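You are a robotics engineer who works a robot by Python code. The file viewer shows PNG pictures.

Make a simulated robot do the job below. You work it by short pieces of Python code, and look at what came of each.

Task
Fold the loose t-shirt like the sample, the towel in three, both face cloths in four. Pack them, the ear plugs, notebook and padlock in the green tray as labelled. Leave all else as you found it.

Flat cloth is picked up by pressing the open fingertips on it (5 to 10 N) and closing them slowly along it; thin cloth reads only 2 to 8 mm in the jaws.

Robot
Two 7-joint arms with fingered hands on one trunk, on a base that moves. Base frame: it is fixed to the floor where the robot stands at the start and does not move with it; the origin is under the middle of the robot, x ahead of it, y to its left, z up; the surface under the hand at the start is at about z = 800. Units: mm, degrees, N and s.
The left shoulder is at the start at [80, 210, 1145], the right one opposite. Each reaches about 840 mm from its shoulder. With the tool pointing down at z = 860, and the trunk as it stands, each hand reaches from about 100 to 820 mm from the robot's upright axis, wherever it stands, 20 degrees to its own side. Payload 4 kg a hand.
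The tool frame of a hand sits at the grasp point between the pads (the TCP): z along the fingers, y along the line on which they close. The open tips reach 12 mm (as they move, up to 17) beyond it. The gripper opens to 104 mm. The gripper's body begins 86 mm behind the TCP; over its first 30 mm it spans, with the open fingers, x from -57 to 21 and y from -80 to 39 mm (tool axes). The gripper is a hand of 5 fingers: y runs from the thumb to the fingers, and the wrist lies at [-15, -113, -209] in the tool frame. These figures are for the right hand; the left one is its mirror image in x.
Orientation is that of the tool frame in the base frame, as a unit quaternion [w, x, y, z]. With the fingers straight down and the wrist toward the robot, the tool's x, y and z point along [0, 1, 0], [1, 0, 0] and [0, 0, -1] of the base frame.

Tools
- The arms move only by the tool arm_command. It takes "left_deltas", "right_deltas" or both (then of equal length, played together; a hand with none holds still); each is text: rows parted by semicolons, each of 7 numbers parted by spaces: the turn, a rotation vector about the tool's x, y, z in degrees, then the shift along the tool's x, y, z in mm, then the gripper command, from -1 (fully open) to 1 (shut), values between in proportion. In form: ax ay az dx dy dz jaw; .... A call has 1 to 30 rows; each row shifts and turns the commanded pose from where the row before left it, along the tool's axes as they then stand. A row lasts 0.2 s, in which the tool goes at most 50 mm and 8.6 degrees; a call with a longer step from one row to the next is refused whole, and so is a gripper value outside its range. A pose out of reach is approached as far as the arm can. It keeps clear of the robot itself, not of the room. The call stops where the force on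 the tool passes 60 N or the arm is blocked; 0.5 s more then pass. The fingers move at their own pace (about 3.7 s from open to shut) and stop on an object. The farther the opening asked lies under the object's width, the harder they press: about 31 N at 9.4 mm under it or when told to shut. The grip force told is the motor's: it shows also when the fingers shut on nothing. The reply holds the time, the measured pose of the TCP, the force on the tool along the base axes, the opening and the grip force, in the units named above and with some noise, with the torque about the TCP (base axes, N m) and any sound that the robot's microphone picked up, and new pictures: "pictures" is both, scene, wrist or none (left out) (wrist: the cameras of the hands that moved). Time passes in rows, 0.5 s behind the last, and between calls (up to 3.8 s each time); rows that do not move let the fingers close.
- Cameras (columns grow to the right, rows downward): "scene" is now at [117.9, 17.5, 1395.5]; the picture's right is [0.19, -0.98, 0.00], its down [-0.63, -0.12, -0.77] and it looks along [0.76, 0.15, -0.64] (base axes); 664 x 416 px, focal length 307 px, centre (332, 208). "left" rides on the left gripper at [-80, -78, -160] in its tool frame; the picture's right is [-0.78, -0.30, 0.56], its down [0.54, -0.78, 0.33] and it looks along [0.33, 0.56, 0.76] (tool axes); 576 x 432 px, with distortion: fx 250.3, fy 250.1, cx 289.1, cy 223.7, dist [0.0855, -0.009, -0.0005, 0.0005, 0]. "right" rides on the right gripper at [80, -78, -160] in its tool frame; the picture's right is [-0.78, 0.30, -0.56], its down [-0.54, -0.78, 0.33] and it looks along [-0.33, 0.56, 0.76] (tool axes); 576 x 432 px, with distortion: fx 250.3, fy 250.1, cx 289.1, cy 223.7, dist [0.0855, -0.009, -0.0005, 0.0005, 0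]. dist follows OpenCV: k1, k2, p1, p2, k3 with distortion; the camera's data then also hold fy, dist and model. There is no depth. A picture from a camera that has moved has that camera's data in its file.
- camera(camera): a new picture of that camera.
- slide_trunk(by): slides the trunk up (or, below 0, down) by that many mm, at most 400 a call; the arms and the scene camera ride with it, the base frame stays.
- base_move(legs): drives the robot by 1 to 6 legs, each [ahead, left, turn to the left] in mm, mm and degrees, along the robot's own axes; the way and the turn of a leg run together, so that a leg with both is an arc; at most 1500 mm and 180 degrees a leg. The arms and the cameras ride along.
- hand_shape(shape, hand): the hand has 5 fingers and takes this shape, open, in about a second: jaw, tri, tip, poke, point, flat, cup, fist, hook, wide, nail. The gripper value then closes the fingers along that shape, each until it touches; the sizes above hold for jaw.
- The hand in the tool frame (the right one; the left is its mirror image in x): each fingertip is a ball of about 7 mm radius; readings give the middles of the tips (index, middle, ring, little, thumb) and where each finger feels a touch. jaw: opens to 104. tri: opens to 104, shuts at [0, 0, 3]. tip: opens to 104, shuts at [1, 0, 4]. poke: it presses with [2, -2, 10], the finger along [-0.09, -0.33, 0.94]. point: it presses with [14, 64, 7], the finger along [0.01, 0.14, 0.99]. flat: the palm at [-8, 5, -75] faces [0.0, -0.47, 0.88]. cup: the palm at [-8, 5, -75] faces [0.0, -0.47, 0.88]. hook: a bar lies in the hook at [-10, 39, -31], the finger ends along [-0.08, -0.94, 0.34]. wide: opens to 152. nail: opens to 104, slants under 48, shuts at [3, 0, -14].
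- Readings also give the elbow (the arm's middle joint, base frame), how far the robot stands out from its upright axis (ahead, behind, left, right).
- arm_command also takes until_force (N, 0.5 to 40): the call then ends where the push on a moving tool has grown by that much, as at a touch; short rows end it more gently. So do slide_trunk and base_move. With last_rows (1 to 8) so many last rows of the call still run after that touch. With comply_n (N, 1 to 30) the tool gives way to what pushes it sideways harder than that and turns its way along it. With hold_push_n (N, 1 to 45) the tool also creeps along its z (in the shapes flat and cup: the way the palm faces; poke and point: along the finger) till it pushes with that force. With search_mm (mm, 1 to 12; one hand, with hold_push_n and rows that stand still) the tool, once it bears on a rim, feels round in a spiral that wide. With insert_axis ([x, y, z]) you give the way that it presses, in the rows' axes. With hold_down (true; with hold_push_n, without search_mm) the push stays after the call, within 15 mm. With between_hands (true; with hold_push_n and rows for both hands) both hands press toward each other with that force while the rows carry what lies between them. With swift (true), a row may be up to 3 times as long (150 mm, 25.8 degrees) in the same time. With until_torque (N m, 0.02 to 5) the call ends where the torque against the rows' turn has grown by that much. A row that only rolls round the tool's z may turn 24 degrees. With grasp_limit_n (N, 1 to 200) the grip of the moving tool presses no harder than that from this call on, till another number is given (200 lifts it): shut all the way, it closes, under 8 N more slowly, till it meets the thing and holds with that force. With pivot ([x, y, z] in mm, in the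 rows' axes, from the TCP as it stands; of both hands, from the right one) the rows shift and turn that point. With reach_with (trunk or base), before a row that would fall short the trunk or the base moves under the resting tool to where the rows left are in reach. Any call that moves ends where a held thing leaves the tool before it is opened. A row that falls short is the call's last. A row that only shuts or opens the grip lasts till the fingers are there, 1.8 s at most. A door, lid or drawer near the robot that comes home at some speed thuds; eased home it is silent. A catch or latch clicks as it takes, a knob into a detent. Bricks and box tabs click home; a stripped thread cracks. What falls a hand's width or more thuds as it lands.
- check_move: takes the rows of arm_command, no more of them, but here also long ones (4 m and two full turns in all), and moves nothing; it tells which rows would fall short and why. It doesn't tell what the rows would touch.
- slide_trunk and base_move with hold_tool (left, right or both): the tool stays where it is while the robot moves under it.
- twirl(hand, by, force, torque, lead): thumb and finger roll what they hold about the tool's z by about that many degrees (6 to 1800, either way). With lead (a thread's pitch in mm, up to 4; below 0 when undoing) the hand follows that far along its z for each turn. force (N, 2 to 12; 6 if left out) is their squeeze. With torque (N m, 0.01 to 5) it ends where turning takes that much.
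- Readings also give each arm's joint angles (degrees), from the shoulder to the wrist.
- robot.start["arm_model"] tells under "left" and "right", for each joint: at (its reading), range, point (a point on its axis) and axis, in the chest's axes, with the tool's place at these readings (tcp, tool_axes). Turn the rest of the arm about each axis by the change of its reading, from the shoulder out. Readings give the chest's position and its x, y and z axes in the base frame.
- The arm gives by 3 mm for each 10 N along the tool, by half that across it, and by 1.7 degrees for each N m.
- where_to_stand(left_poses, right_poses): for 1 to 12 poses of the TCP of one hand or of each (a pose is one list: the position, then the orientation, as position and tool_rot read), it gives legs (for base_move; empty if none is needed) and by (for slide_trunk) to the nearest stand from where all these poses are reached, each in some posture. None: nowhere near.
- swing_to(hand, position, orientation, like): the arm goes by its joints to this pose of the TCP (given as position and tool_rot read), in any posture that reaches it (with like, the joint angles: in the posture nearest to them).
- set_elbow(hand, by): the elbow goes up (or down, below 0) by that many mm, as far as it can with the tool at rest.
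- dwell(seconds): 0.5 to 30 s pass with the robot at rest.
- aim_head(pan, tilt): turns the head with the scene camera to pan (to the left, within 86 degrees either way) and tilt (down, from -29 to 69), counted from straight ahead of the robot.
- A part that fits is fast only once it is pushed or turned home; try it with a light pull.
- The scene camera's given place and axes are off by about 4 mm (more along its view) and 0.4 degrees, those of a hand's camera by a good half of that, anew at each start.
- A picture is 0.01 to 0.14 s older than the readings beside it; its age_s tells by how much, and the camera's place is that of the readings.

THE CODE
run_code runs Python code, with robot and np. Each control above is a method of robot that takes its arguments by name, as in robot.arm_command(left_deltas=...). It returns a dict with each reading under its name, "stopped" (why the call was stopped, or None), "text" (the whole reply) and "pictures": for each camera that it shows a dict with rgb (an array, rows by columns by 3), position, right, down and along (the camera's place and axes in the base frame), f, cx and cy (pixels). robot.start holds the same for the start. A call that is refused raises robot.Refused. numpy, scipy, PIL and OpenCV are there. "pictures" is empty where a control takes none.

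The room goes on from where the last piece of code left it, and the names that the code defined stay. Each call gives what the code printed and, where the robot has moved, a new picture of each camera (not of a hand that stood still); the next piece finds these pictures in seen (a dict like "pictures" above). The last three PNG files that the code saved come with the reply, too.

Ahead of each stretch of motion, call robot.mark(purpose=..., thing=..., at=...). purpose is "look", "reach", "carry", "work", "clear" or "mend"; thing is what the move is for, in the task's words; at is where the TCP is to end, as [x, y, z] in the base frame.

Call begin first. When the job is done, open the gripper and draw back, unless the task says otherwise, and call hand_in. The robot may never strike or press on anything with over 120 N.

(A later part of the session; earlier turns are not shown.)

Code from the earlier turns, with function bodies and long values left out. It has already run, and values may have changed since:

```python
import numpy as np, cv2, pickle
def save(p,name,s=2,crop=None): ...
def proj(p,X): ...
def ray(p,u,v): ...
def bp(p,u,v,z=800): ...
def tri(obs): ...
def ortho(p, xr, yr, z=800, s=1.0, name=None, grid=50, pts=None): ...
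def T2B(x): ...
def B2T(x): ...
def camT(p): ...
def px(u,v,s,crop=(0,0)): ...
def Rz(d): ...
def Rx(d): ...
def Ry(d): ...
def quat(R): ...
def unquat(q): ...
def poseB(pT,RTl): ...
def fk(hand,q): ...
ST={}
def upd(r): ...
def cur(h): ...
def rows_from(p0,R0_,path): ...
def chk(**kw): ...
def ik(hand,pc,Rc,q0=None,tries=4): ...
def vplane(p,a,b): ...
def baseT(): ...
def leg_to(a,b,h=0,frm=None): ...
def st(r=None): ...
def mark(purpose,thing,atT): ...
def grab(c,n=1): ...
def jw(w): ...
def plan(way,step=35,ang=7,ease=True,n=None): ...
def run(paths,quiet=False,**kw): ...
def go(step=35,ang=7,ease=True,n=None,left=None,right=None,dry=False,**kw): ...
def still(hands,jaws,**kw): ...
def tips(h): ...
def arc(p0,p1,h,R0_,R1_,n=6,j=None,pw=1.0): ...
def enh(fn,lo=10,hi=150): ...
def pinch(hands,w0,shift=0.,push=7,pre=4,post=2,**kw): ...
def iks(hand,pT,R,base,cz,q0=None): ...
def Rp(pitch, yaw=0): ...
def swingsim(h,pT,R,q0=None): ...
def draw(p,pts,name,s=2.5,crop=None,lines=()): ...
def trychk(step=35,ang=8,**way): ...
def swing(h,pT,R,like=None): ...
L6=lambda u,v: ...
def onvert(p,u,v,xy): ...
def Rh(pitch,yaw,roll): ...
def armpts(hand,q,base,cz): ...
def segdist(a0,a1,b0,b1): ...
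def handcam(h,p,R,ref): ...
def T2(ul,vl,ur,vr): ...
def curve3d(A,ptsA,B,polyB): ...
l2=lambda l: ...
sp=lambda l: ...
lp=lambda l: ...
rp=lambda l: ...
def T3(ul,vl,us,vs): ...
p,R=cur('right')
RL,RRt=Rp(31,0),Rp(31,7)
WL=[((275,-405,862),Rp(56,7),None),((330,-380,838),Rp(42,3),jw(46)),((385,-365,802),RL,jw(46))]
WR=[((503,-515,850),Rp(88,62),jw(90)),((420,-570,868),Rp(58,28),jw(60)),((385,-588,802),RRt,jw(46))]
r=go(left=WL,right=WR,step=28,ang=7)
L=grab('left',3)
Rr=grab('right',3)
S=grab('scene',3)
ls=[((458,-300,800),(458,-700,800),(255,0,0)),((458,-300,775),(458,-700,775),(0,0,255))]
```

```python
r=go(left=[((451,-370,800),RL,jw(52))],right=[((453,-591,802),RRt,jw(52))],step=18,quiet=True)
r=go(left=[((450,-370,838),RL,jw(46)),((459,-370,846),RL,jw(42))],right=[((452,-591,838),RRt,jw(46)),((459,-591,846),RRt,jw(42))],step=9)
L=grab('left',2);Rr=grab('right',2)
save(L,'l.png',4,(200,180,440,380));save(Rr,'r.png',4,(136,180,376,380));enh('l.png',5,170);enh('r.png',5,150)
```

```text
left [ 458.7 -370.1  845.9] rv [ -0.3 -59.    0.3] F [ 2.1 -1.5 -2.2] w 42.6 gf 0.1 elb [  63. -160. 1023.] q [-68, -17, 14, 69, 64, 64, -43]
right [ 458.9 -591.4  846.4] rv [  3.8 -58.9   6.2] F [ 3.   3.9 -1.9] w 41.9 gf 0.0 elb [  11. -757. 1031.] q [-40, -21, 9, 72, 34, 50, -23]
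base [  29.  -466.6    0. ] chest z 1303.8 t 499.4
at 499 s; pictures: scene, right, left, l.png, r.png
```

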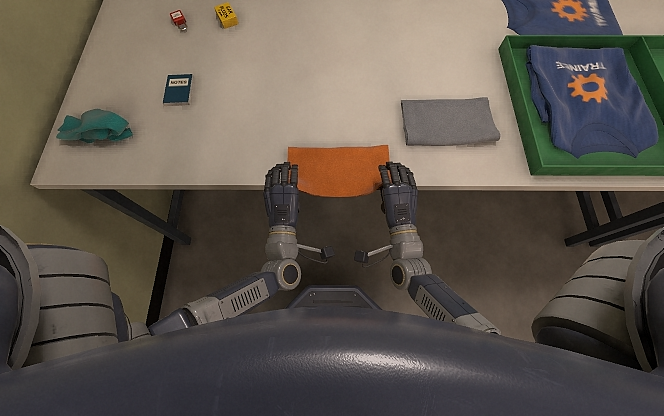

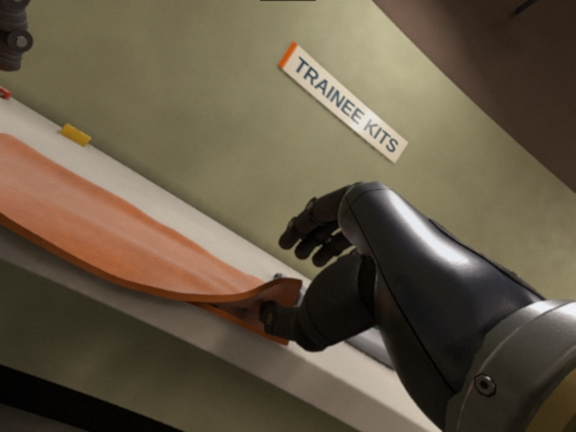

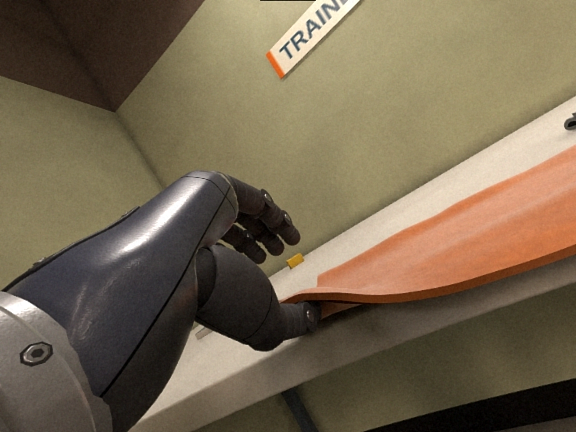

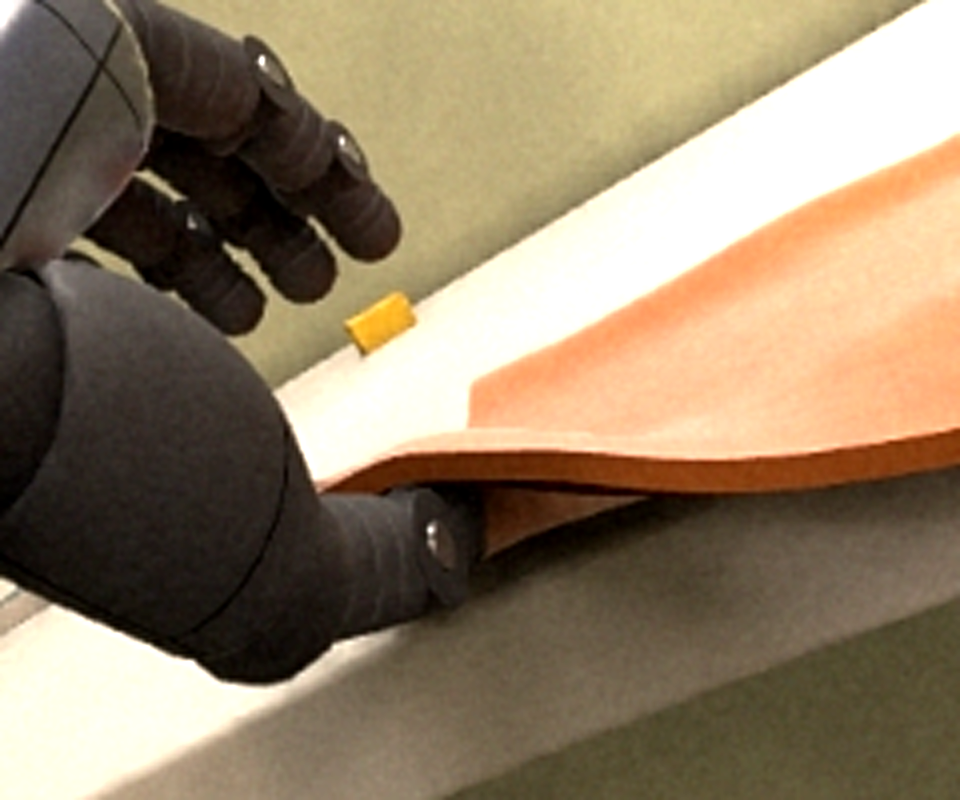

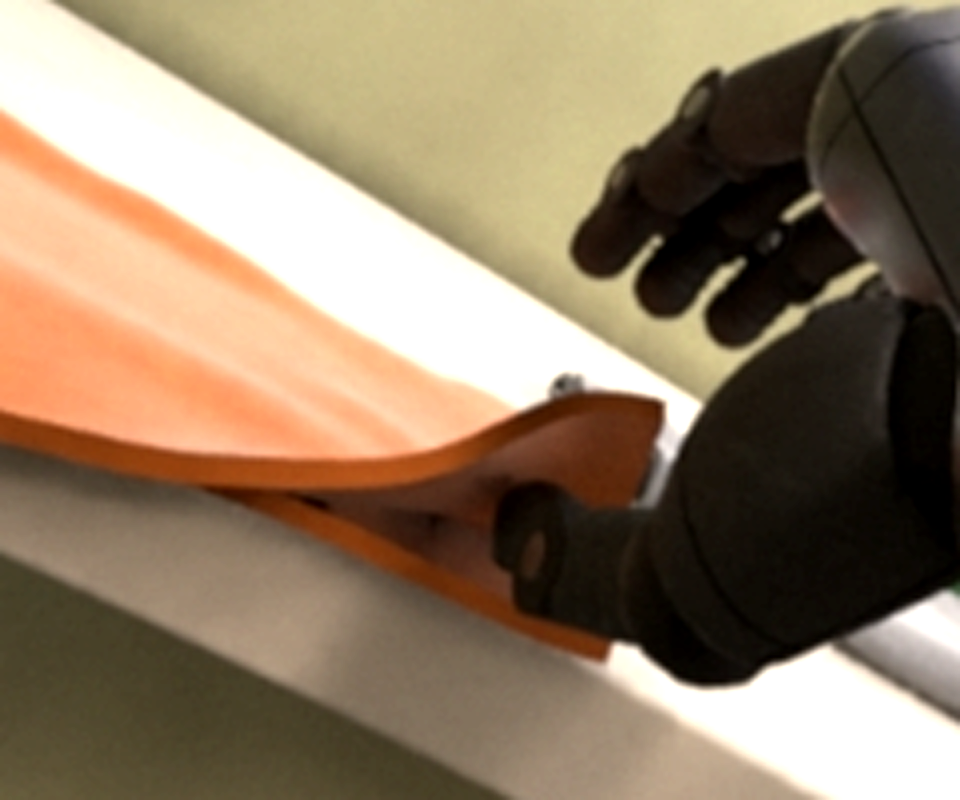

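```python
r=go(left=[((451,-370,831),RL,1.)],right=[((452,-591,831),RRt,1.)],n=7,ease=False,grasp_limit_n=20,quiet=True)
r=still(['left','right'],[1,1])
up=[(480,868,42),(535,897,54),(595,900,62)];dn=[(545,888,58),(498,862,52)]
WL=[((a,-371,z),Rp(pt,3),None) for a,z,pt in up];WR=[((a+4,-594,z),Rp(pt,3),None) for a,z,pt in up]
r=go(left=WL,right=WR,step=18,ang=5)
S=grab('scene',3);L=grab('left',2);Rr=grab('right',2);ortho(S,(380,750),(-700,-250),808,2.2,'o.png')
```

```text
left [ 451.1 -370.6  830.8] rv [  0.1 -58.9  -0.2] F [ 3.5 -1.9 -0.4] w 0.0 gf 19.6 elb [  66. -164. 1021.] q [-68, -16, 13, 65, 63, 66, -41]
right [ 451.7 -590.6  830.8] rv [  3.8 -58.9   6.2] F [ 1.5  3.1 -2.7] w 0.0 gf 20.0 elb [  15. -755. 1029.] q [-40, -20, 8, 68, 34, 53, -22]
base [  29.  -466.6    0. ] chest z 1303.8 t 502.1
left [ 594.8 -370.3  900.4] rv [  0.6 -27.9   3. ] F [ 2.4 -1.  -2.2] w 0.0 gf 20.1 elb [ 110. -274. 1004.] q [-48, 6, 30, 87, 141, 34, -139]
right [ 598.4 -594.   900.9] rv [  0.6 -28.2   3.2] F [ 0.6  2.9 -4.2] w 0.0 gf 20.1 elb [ 106. -677. 1004.] q [-14, 3, 3, 89, 164, 28, -163]
base [  29.  -466.5    0. ] chest z 1304.1 t 505.2
at 505 s; pictures: scene, right, left, o.png
```

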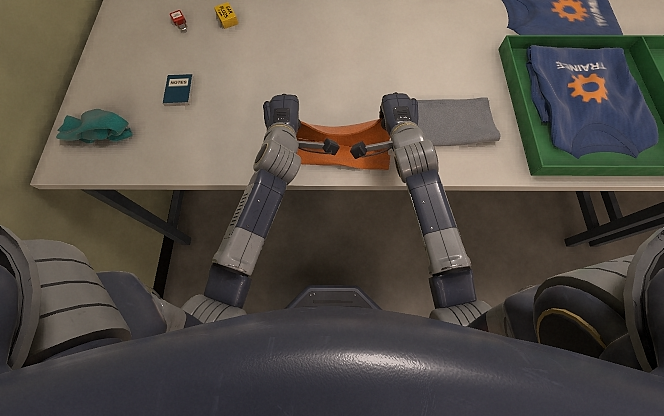

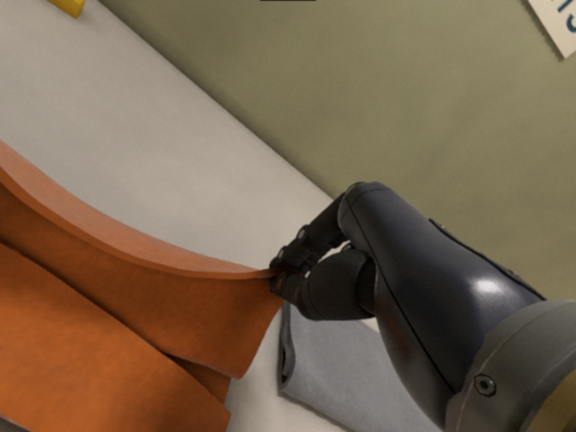

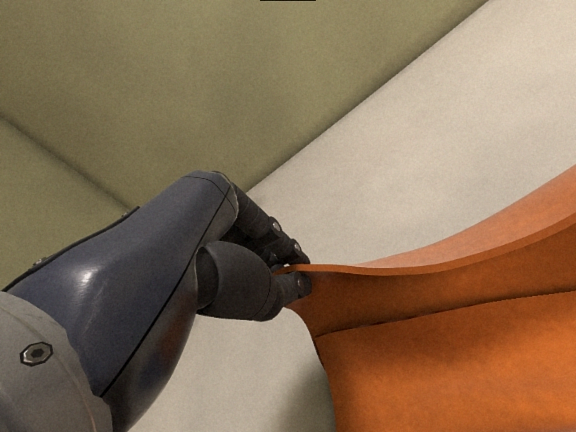

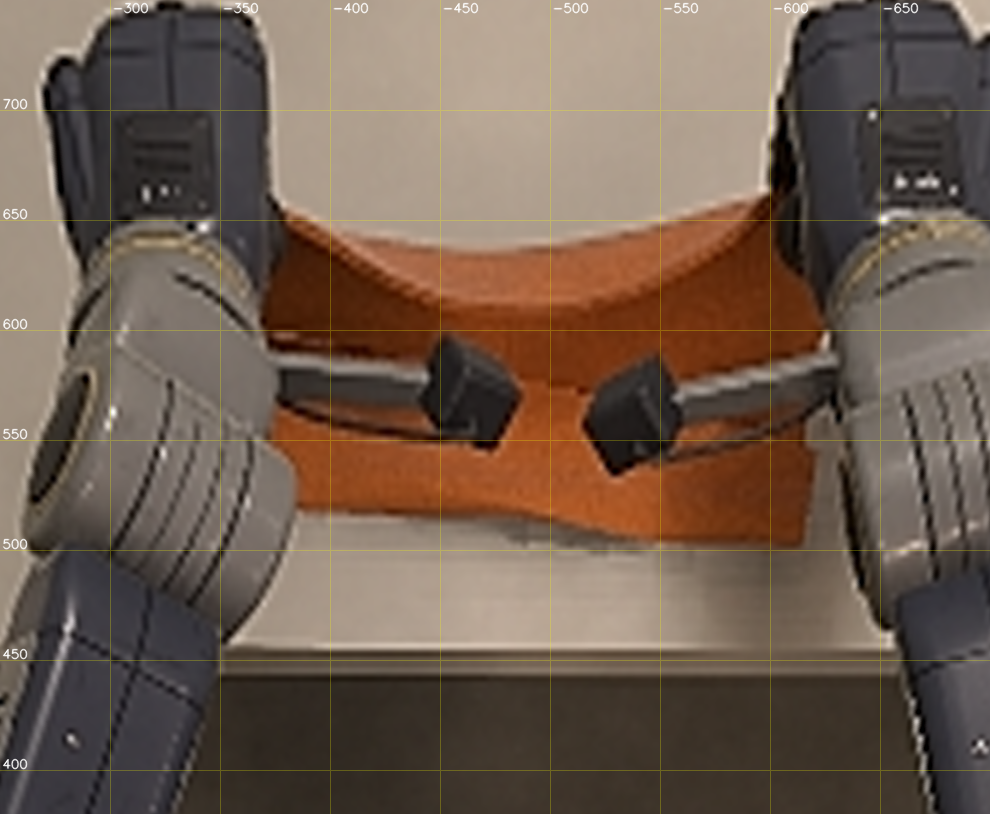

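```python
S=grab('scene',6);L=grab('left',4);Rr=grab('right',4)
save(Rr,'r.png',3.5,(0,130,320,432));enh('r.png',5,160);save(L,'l.png',3.5,(256,130,576,432));enh('l.png',5,190);save(S,'s.png',7,(260,90,430,190));enh('s.png',5,190)
print(L['position'],Rr['position'],S['position'])
```

```text
[ 455.92825992 -458.64095086 1004.9       ] [ 450.55478493 -520.68074266 1004.1       ] [ 118.32667494 -468.04679039 1518.        ]
at 505 s; pictures: r.png, l.png, s.png
```

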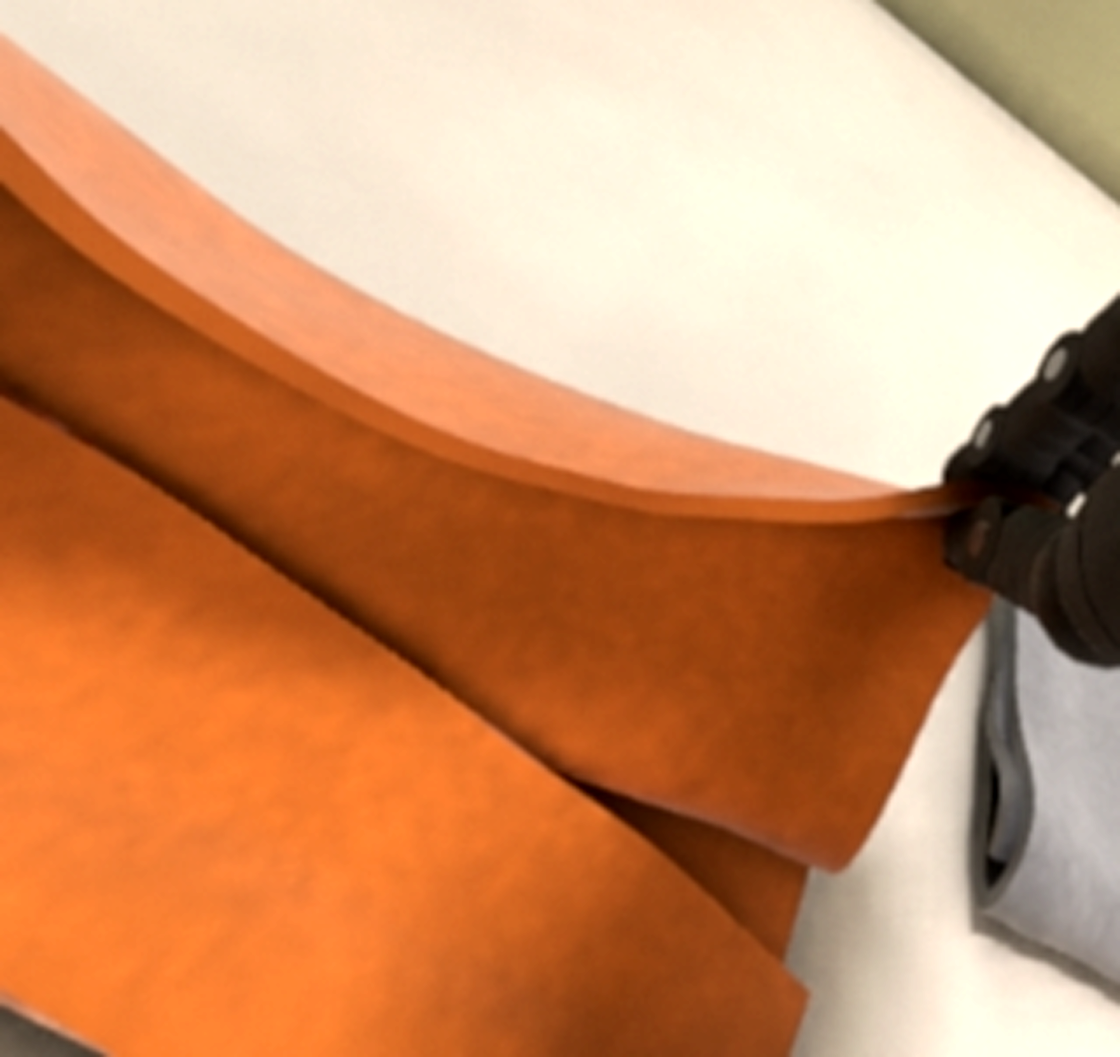

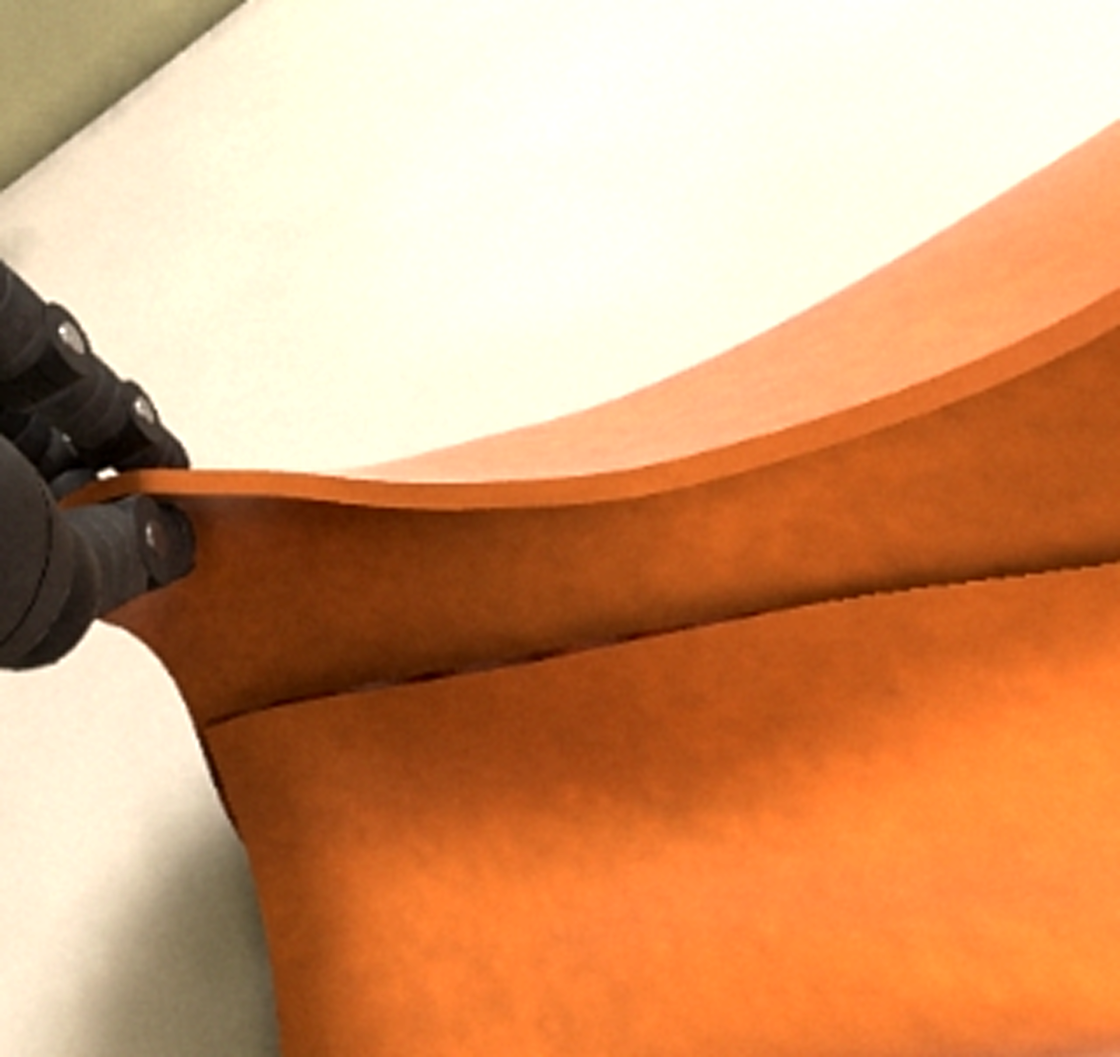

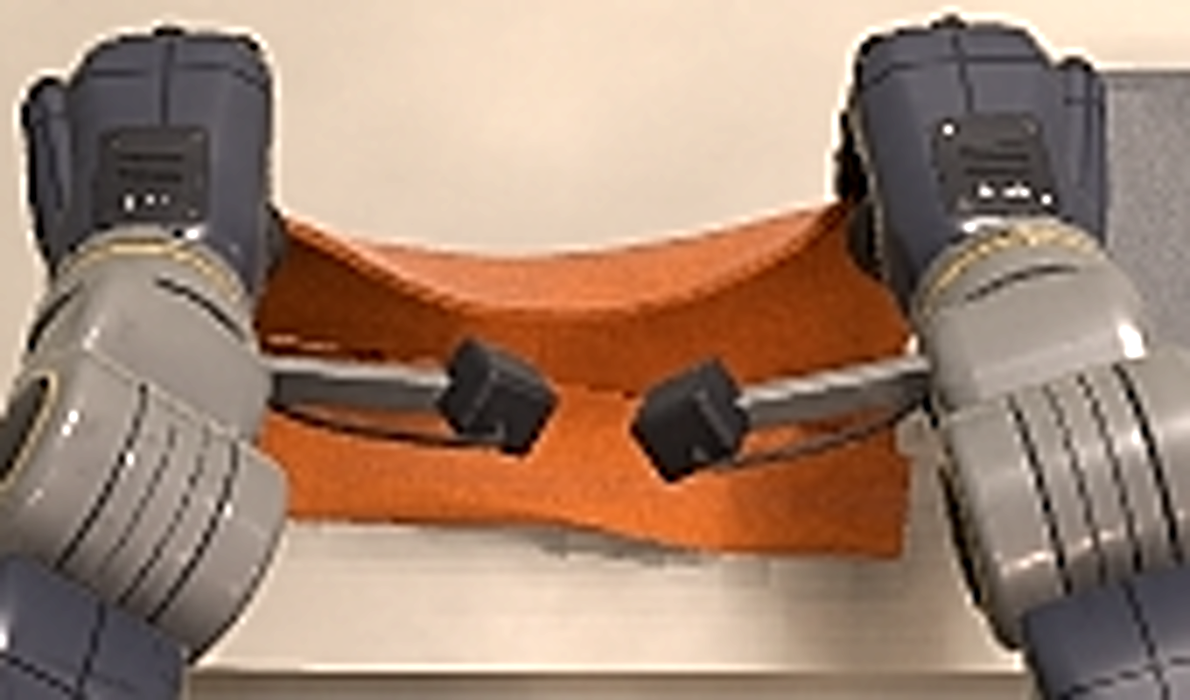

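```python
WL=[((575,-368,1000),Rp(52,3),None),((520,-368,1085),Rp(45,2),None),((440,-368,1085),Rp(42,1),None)]
WR=[((577,-595,1000),Rp(52,2),None),((520,-595,1085),Rp(45,1),None),((440,-595,1085),Rp(42,0),None)]
trychk(22,5,left=WL,right=WR)
mark('mend','face cloth',(440,-595,1085))
r=go(left=WL[:2],right=WR[:2],step=20,ang=5)
S=grab('scene',1);L=grab('left',1);Rr=grab('right',1)
```

```text
14 ['every row is in reach']
left [ 518.8 -369.6 1085.3] rv [  0.9 -45.1   2.1] F [ 2.6 -0.5 -2.1] w 0.0 gf 19.9 elb [  68. -218. 1009.] q [-53, -7, 20, 122, 131, 48, -134]
right [ 520.2 -594.5 1084.8] rv [  0.3 -44.8   1. ] F [ 2.8  3.5 -3.1] w 0.0 gf 20.1 elb [  40. -700. 1012.] q [-17, -10, -2, 124, 148, 37, -152]
base [  29.  -466.6    0. ] chest z 1304.1 t 508.9
at 509 s; pictures: scene, right, left
```

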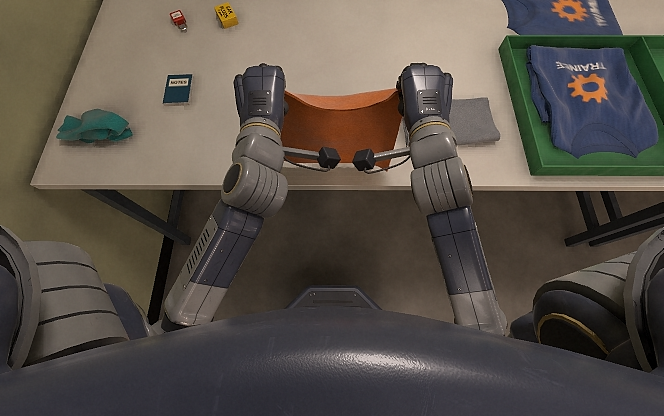

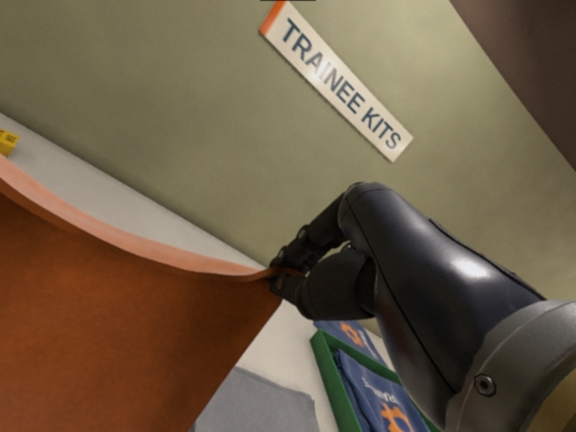

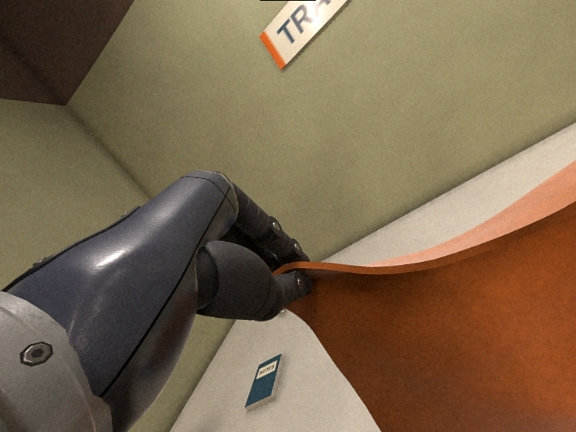

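```python
S=grab('scene',5);save(S,'s.png',7,(260,70,430,190));enh('s.png',5,170)
for u_,v_ in [(295,166),(335,170),(385,171)]:
    print([bp(S,u_,v_,z).round() for z in(815,830,850)])
```

```text
[array([ 507., -372.,  815.]), array([ 499., -374.,  830.]), array([ 488., -376.,  850.])]
[array([ 495., -475.,  815.]), array([ 487., -475.,  830.]), array([ 476., -475.,  850.])]
[array([ 492., -604.,  815.]), array([ 484., -602.,  830.]), array([ 474., -598.,  850.])]
at 511 s; pictures: s.png
```

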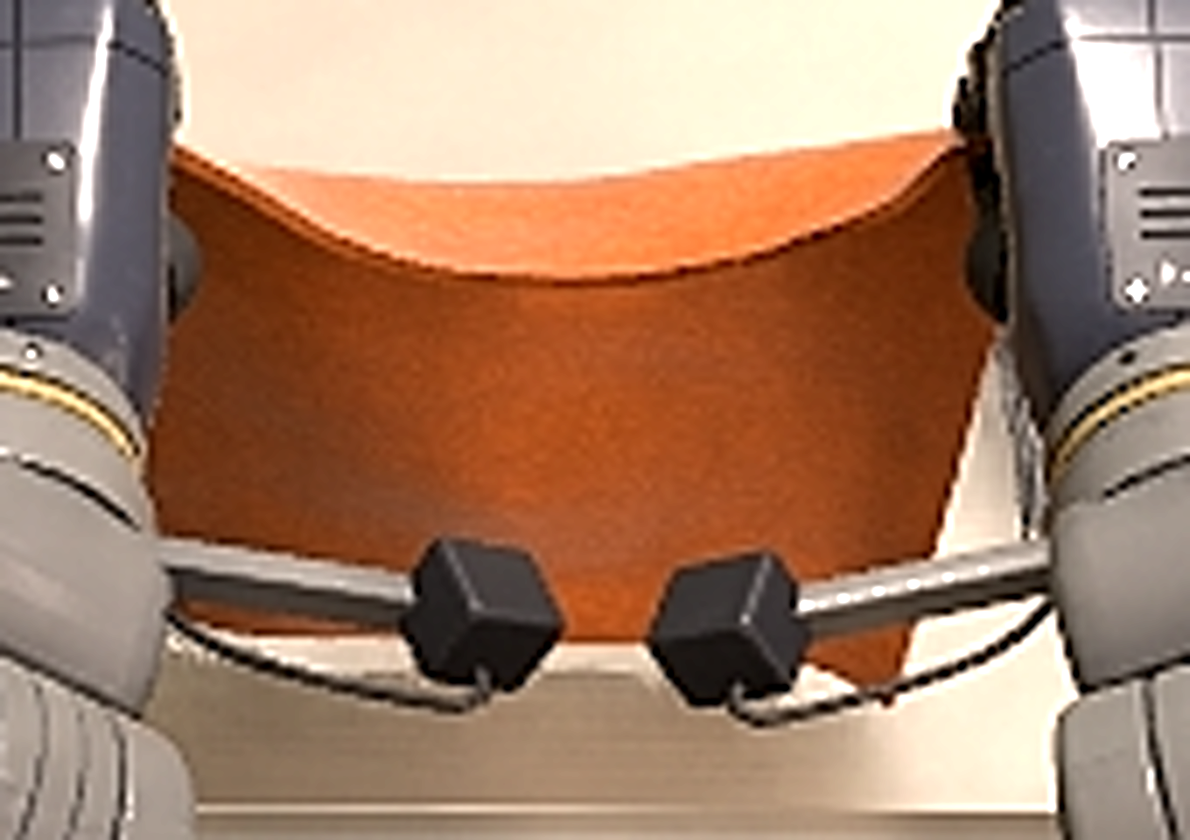

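```python
path=[(540,1058,46),(620,1000,50),(685,940,52),(718,900,52)]
WL=[((a,-366,z),Rp(pt,2),None) for a,z,pt in path];WR=[((a+2,-597,z),Rp(pt,0),None) for a,z,pt in path]
mark('mend','face cloth',(720,-597,900))
r=go(left=WL,right=WR,step=20,ang=5)
S=grab('scene',4);ortho(S,(380,800),(-700,-250),805,2.2,'o.png');L=grab('left',2);Rr=grab('right',2)
```

```text
left [ 717.8 -366.5  899.2] rv [  0.8 -38.    1.5] F [ 2.2 -1.2  0.2] w 0.0 gf 20.5 elb [ 198. -354. 1035.] q [-41, 28, 47, 58, 117, 5, -137]
right [ 720.2 -596.8  899.9] rv [  0.1 -38.    0. ] F [ 1.8  1.5 -3. ] w 0.0 gf 20.2 elb [ 202. -644. 1020.] q [-17, 23, 12, 59, 132, 9, -135]
base [  29.  -466.6    0. ] chest z 1304.5 t 514.4
at 515 s; pictures: scene, right, left, o.png
```

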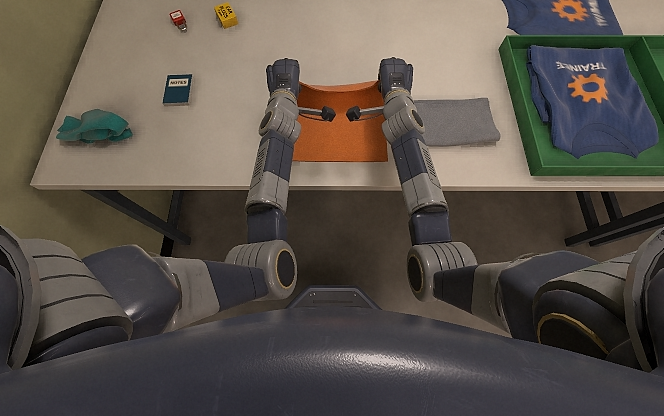

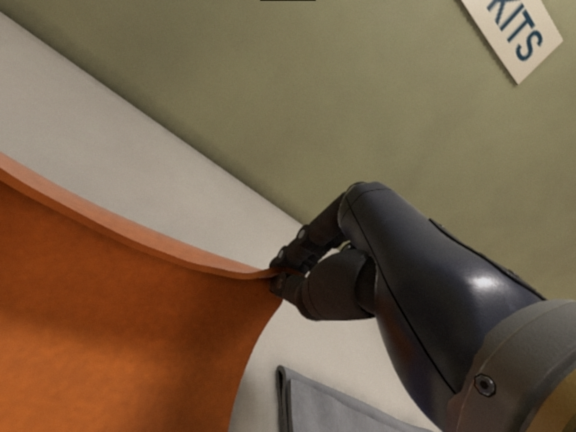

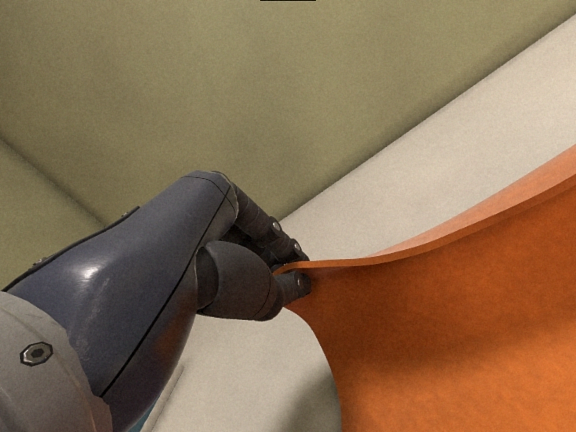

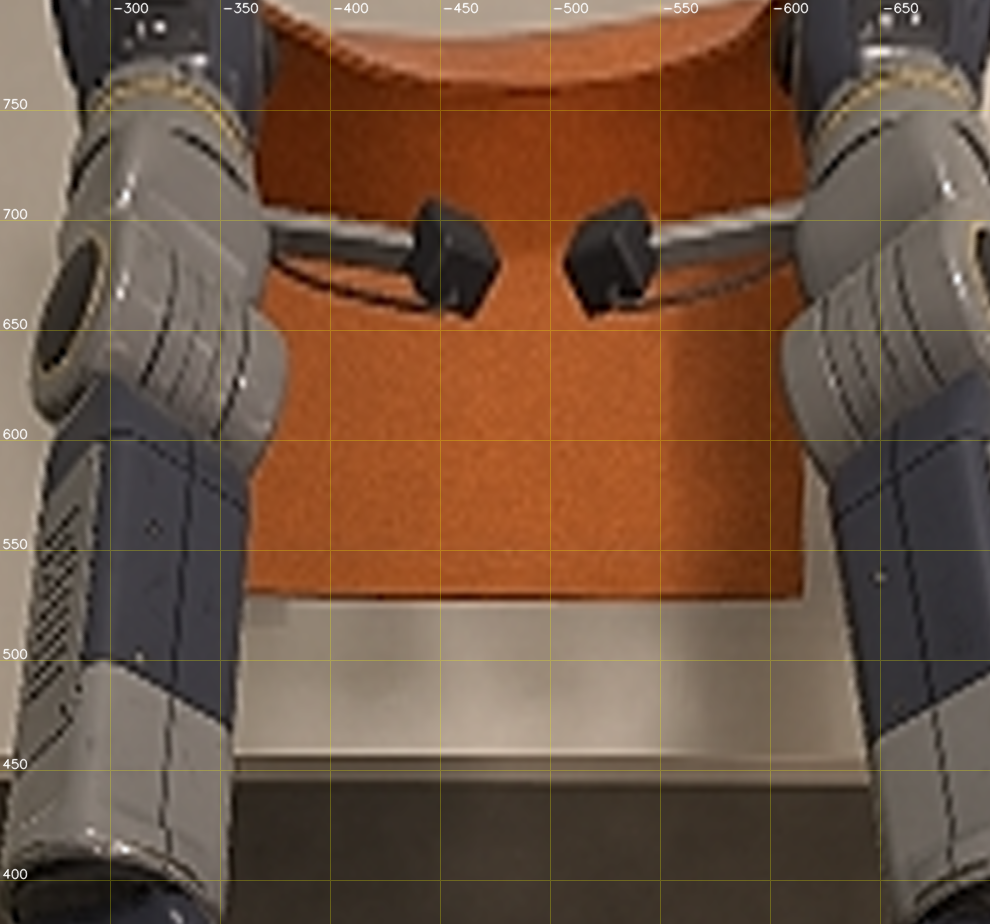

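```python
path=[(690,901,55),(655,900,56),(615,886,54),(584,858,50)]
WL=[((a,-365,z),Rp(pt,2),None) for a,z,pt in path];WR=[((a,-596,z),Rp(pt,0),None) for a,z,pt in path]
r=go(left=WL,right=WR,step=16,ang=5)
S=grab('scene',4);ortho(S,(450,750),(-700,-250),812,2.2,'o.png');L=grab('left',2);Rr=grab('right',2)
ortho(L,(450,750),(-700,-250),812,2.2,'o2.png')
```

```text
left [ 583.6 -364.5  858.4] rv [  0.7 -39.6   2.1] F [ 3.1 -1.7  0.5] w 0.0 gf 19.7 elb [  88. -246. 1005.] q [-57, -1, 35, 76, 90, 24, -84]
right [ 583.7 -596.2  858.3] rv [ -0.1 -39.8  -0.2] F [ 0.8  4.  -2.8] w 0.0 gf 19.5 elb [  76. -687. 1006.] q [-19, -3, 4, 78, 84, 15, -80]
base [  29.  -466.5    0. ] chest z 1304.4 t 517.4
at 517 s; pictures: scene, right, left, o.png, o2.png
```

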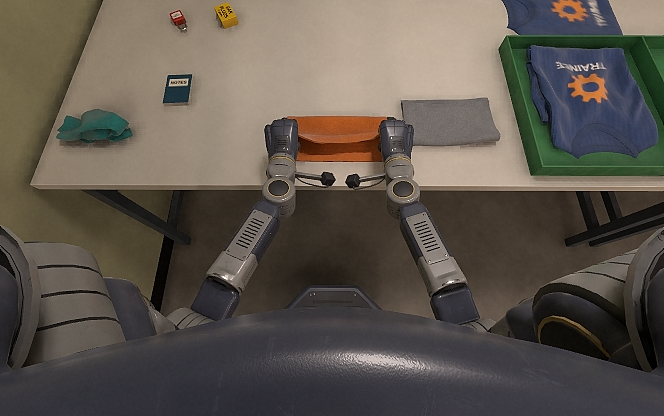

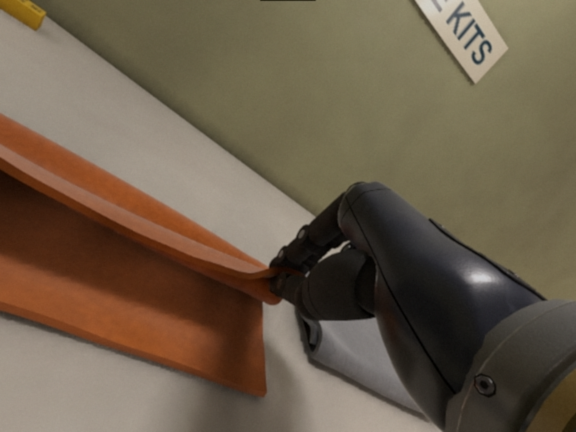

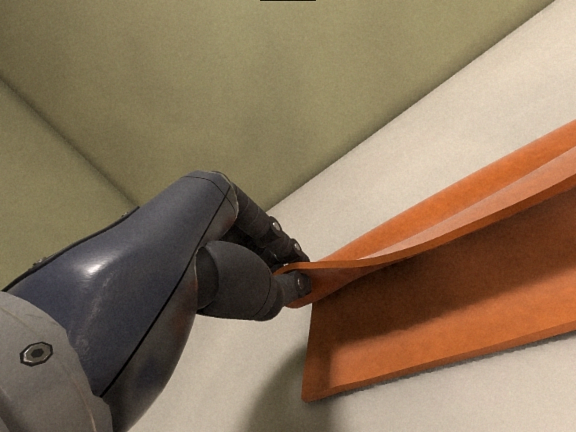

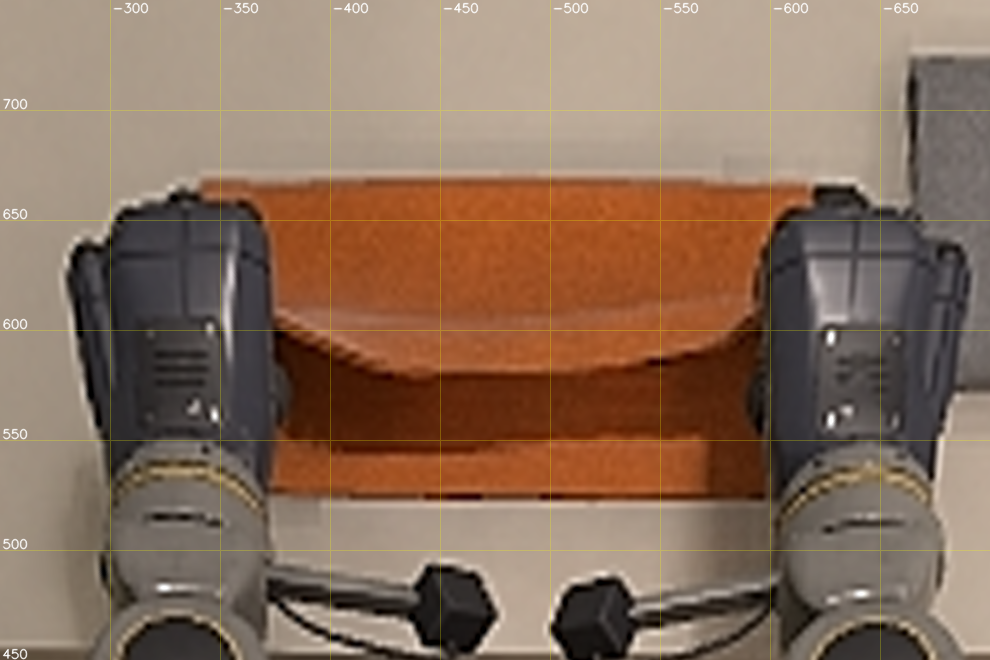

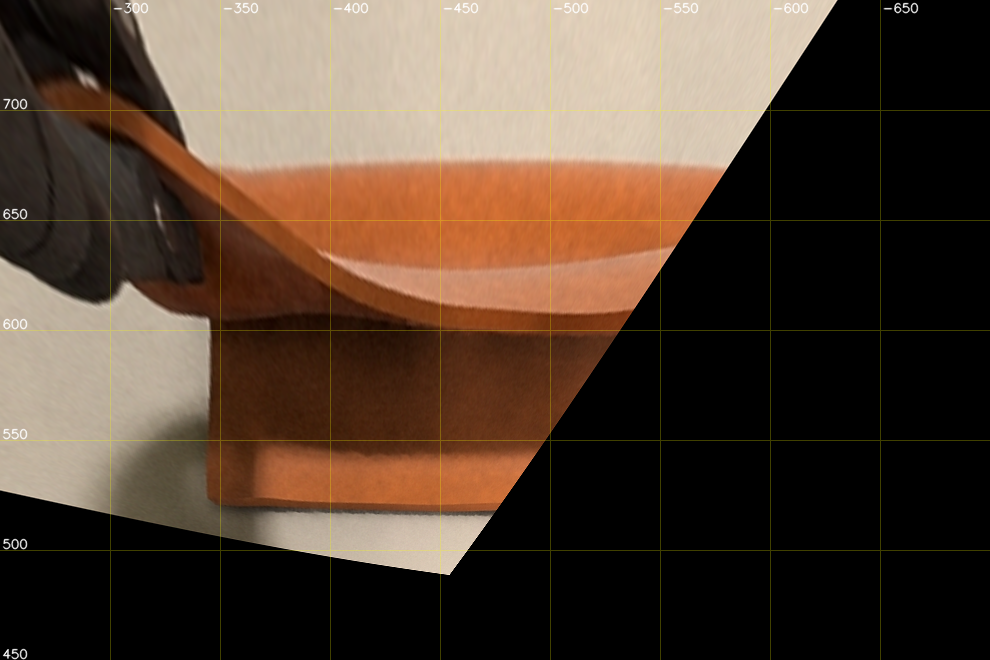

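```python
r=go(left=[((566,-365,840),Rp(50,2),None),((556,-365,830),Rp(50,2),None)],right=[((566,-596,840),Rp(50,0),None),((556,-596,830),Rp(50,0),None)],step=12,quiet=True)
mark('clear','face cloth',(490,-600,890))
r=still(['left','right'],[jw(10),jw(20),jw(26),jw(26)])
r=go(left=[((526,-362,844),Rp(50,2),jw(32)),((490,-335,890),Rp(52,4),jw(50))],right=[((526,-599,844),Rp(50,0),jw(32)),((490,-625,890),Rp(52,0),jw(50))],step=16,ang=6)
S=grab('scene',4);ortho(S,(450,750),(-700,-250),810,2.2,'o.png');L=grab('left',2);Rr=grab('right',2)
save(L,'l.png',3,(260,40,576,340))
```

```text
left [ 555.7 -365.2  830.3] rv [  0.5 -40.    1.7] F [ 3.7 -0.9 -0.5] w 26.2 gf 0.1 elb [  77. -225. 1007.] q [-60, -5, 32, 73, 81, 29, -69]
right [ 556.2 -595.1  830.2] rv [ -0.  -40.3  -0.2] F [ 2.6  1.5 -3.3] w 25.6 gf 0.0 elb [  60. -696. 1008.] q [-22, -6, 4, 75, 66, 19, -60]
base [  29.  -466.6    0. ] chest z 1304.4 t 520.7
left [ 490.  -335.4  889.3] rv [  1.2 -38.2   3.7] F [ 3.3 -1.9 -1.1] w 49.1 gf 0.0 elb [  38. -150. 1033.] q [-60, -22, 22, 97, 106, 41, -87]
right [ 490.5 -625.8  889.2] rv [  0.1 -37.8   0.3] F [-0.2  1.8 -2.1] w 49.1 gf 0.1 elb [ -17. -711. 1034.] q [-15, -22, 2, 99, 102, 13, -98]
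base [  29.  -466.6    0. ] chest z 1304.6 t 523.5
at 524 s; pictures: scene, right, left, o.png, l.png
```

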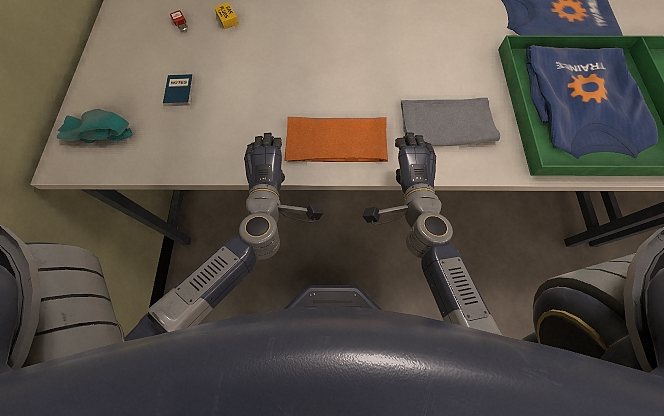

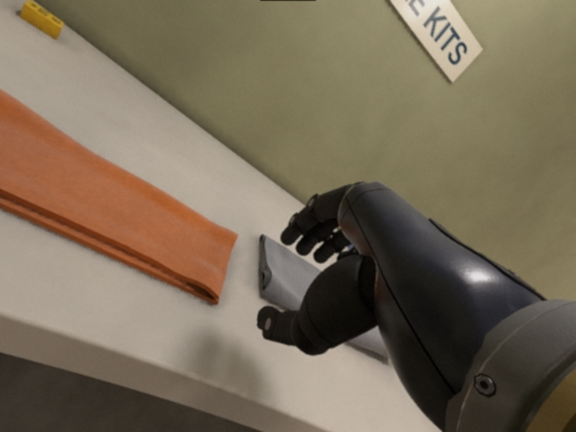

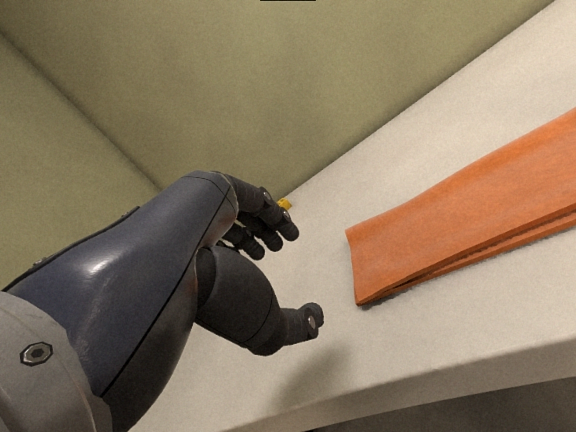

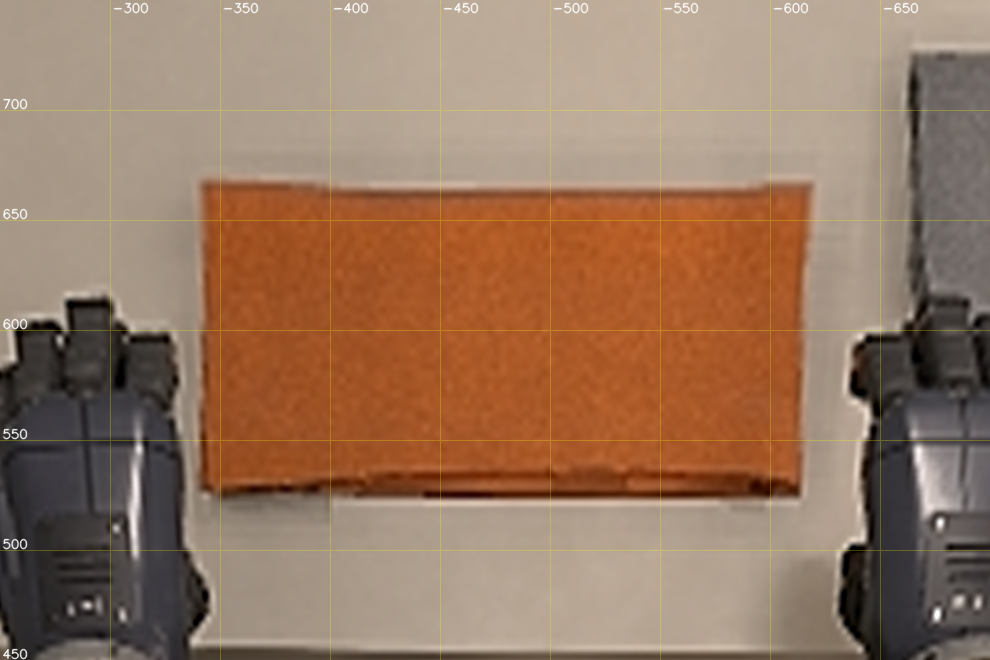

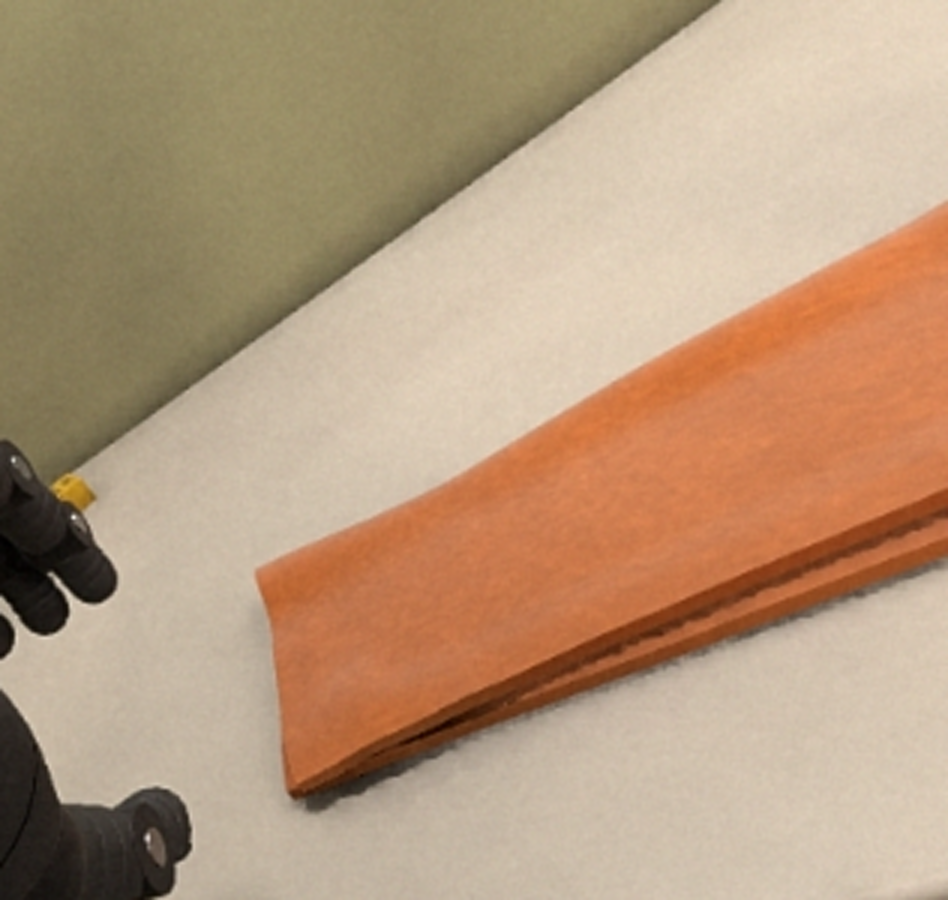

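```python
WR=[((520,-590,895),Rp(53,40),jw(65)),((560,-530,890),Rp(72,68),jw(85)),((590,-479,848),Rp(90,90),jw(100))]
WL=[((500,-300,915),Rp(54,-25),None),((510,-255,940),Rp(58,-48),None),((520,-230,960),Rp(72,-50),None)]
trychk(28,8,left=WL+[WL[-1]]*3,right=WR+[((590,-479,817),Rp(90,90),None),((575,-479,817),Rp(90,45),None),((565,-475,817),Rp(90,0),None)])
mark('work','face cloth',(565,-475,817))
r=go(left=WL,right=WR,step=28,ang=8)
if r:
    r=go(right=[((590,-479,815),Rp(90,90),None)],step=6,until_force=5,ease=False)
```

```text
27 ['right hand would fall short: row 8, 9, 10, 11, 12, 13, 14, 15 (row 8: joint 1 at its end (1 is at the shoulder); short by 12.0 mm and 5.0 degrees; another posture of the arm reaches the last pose; wit']
rows 14 CHECK: right hand would fall short: row 8, 9, 10, 11, 12, 13, 14 (row 8: joint 1 at its end (1 is at the shoulder); short by 12.0 mm and 5.0 degrees; another posture of the arm reaches the last pose; with reach_with the robot looks for a place from which the rows are in reach)
left fingertips at the last pose, as now bent (base frame): [[588.0, -90.0, 966.0], [597.0, -75.0, 966.0], [605.0, -60.0, 970.0], [613.0, -47.0, 983.0], [539.0, -51.0, 947.0]]
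right fingertips at the last pose, as now bent (base frame): [[689.0, -257.0, 844.0], [706.0, -252.0, 845.0], [722.0, -246.0, 849.0], [735.0, -239.0, 861.0], [714.0, -317.0, 846.0]]
at 524 s; pictures: scene
```

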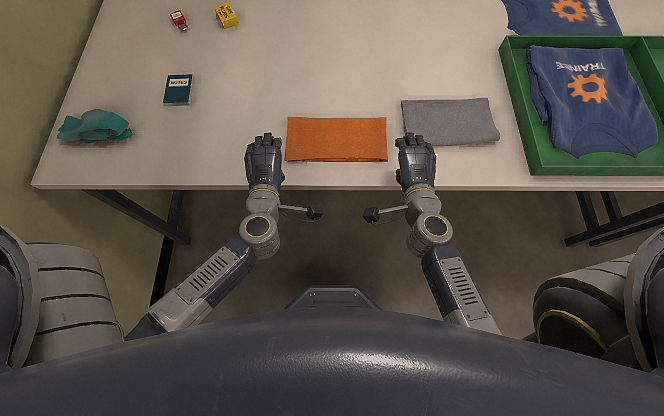

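```python
def jway(h,dq):
    b=baseT();cz=ST['chest position'][2];q=np.array(ST[h+'_joint angles'],float)
    p0,R0_,_=armpts(h,q,b,cz);p1,R1_,_=armpts(h,q+np.array(dq,float),b,cz);p,R=cur(h)
    return p+(p1-p0),R1_@R0_.T@R
def ypr(R):
    z=R[:,2];return round(np.degrees(np.arctan2(R[:,1][1]+z[1],R[:,1][0]+z[0]))),round(np.degrees(np.arcsin(-z[2]))),round(np.degrees(np.arcsin(R[2,0])))
for h,d in(('right',-13),('right',-35),('left',-41),('left',-60)):
    p,R=jway(h,[0,0,0,0,0,d,0]);print(h,d,p.round(),ypr(R))
pr,Rr_=jway('right',[0,0,0,0,0,-35,0]);pl,Rl_=jway('left',[0,0,0,0,0,-60,0])
WR=[(pr+[20,-20,15],Rr_,jw(65)),((560,-500,890),Rp(72,62),jw(85)),((590,-479,848),Rp(90,90),jw(100))]
WL=[((480,-300,930),Rp(52,-28),None),((500,-265,950),Rp(56,-58),None),((520,-230,960),Rp(72,-55),None)]
trychk(28,8,left=WL+[WL[-1]]*3,right=WR+[((590,-479,817),Rp(90,90),None),((575,-479,817),Rp(90,45),None),((565,-475,817),Rp(90,0),None)])
```

```text
right -13 [ 484. -574.  898.] (13, 50, 3)
right -35 [ 448. -494.  919.] (34, 45, 7)
left -41 [ 431. -490.  899.] (-37, 49, -10)
left -60 [ 372. -539.  912.] (-56, 46, -14)
27 ['every row is in reach']
at 524 s; pictures: scene
```

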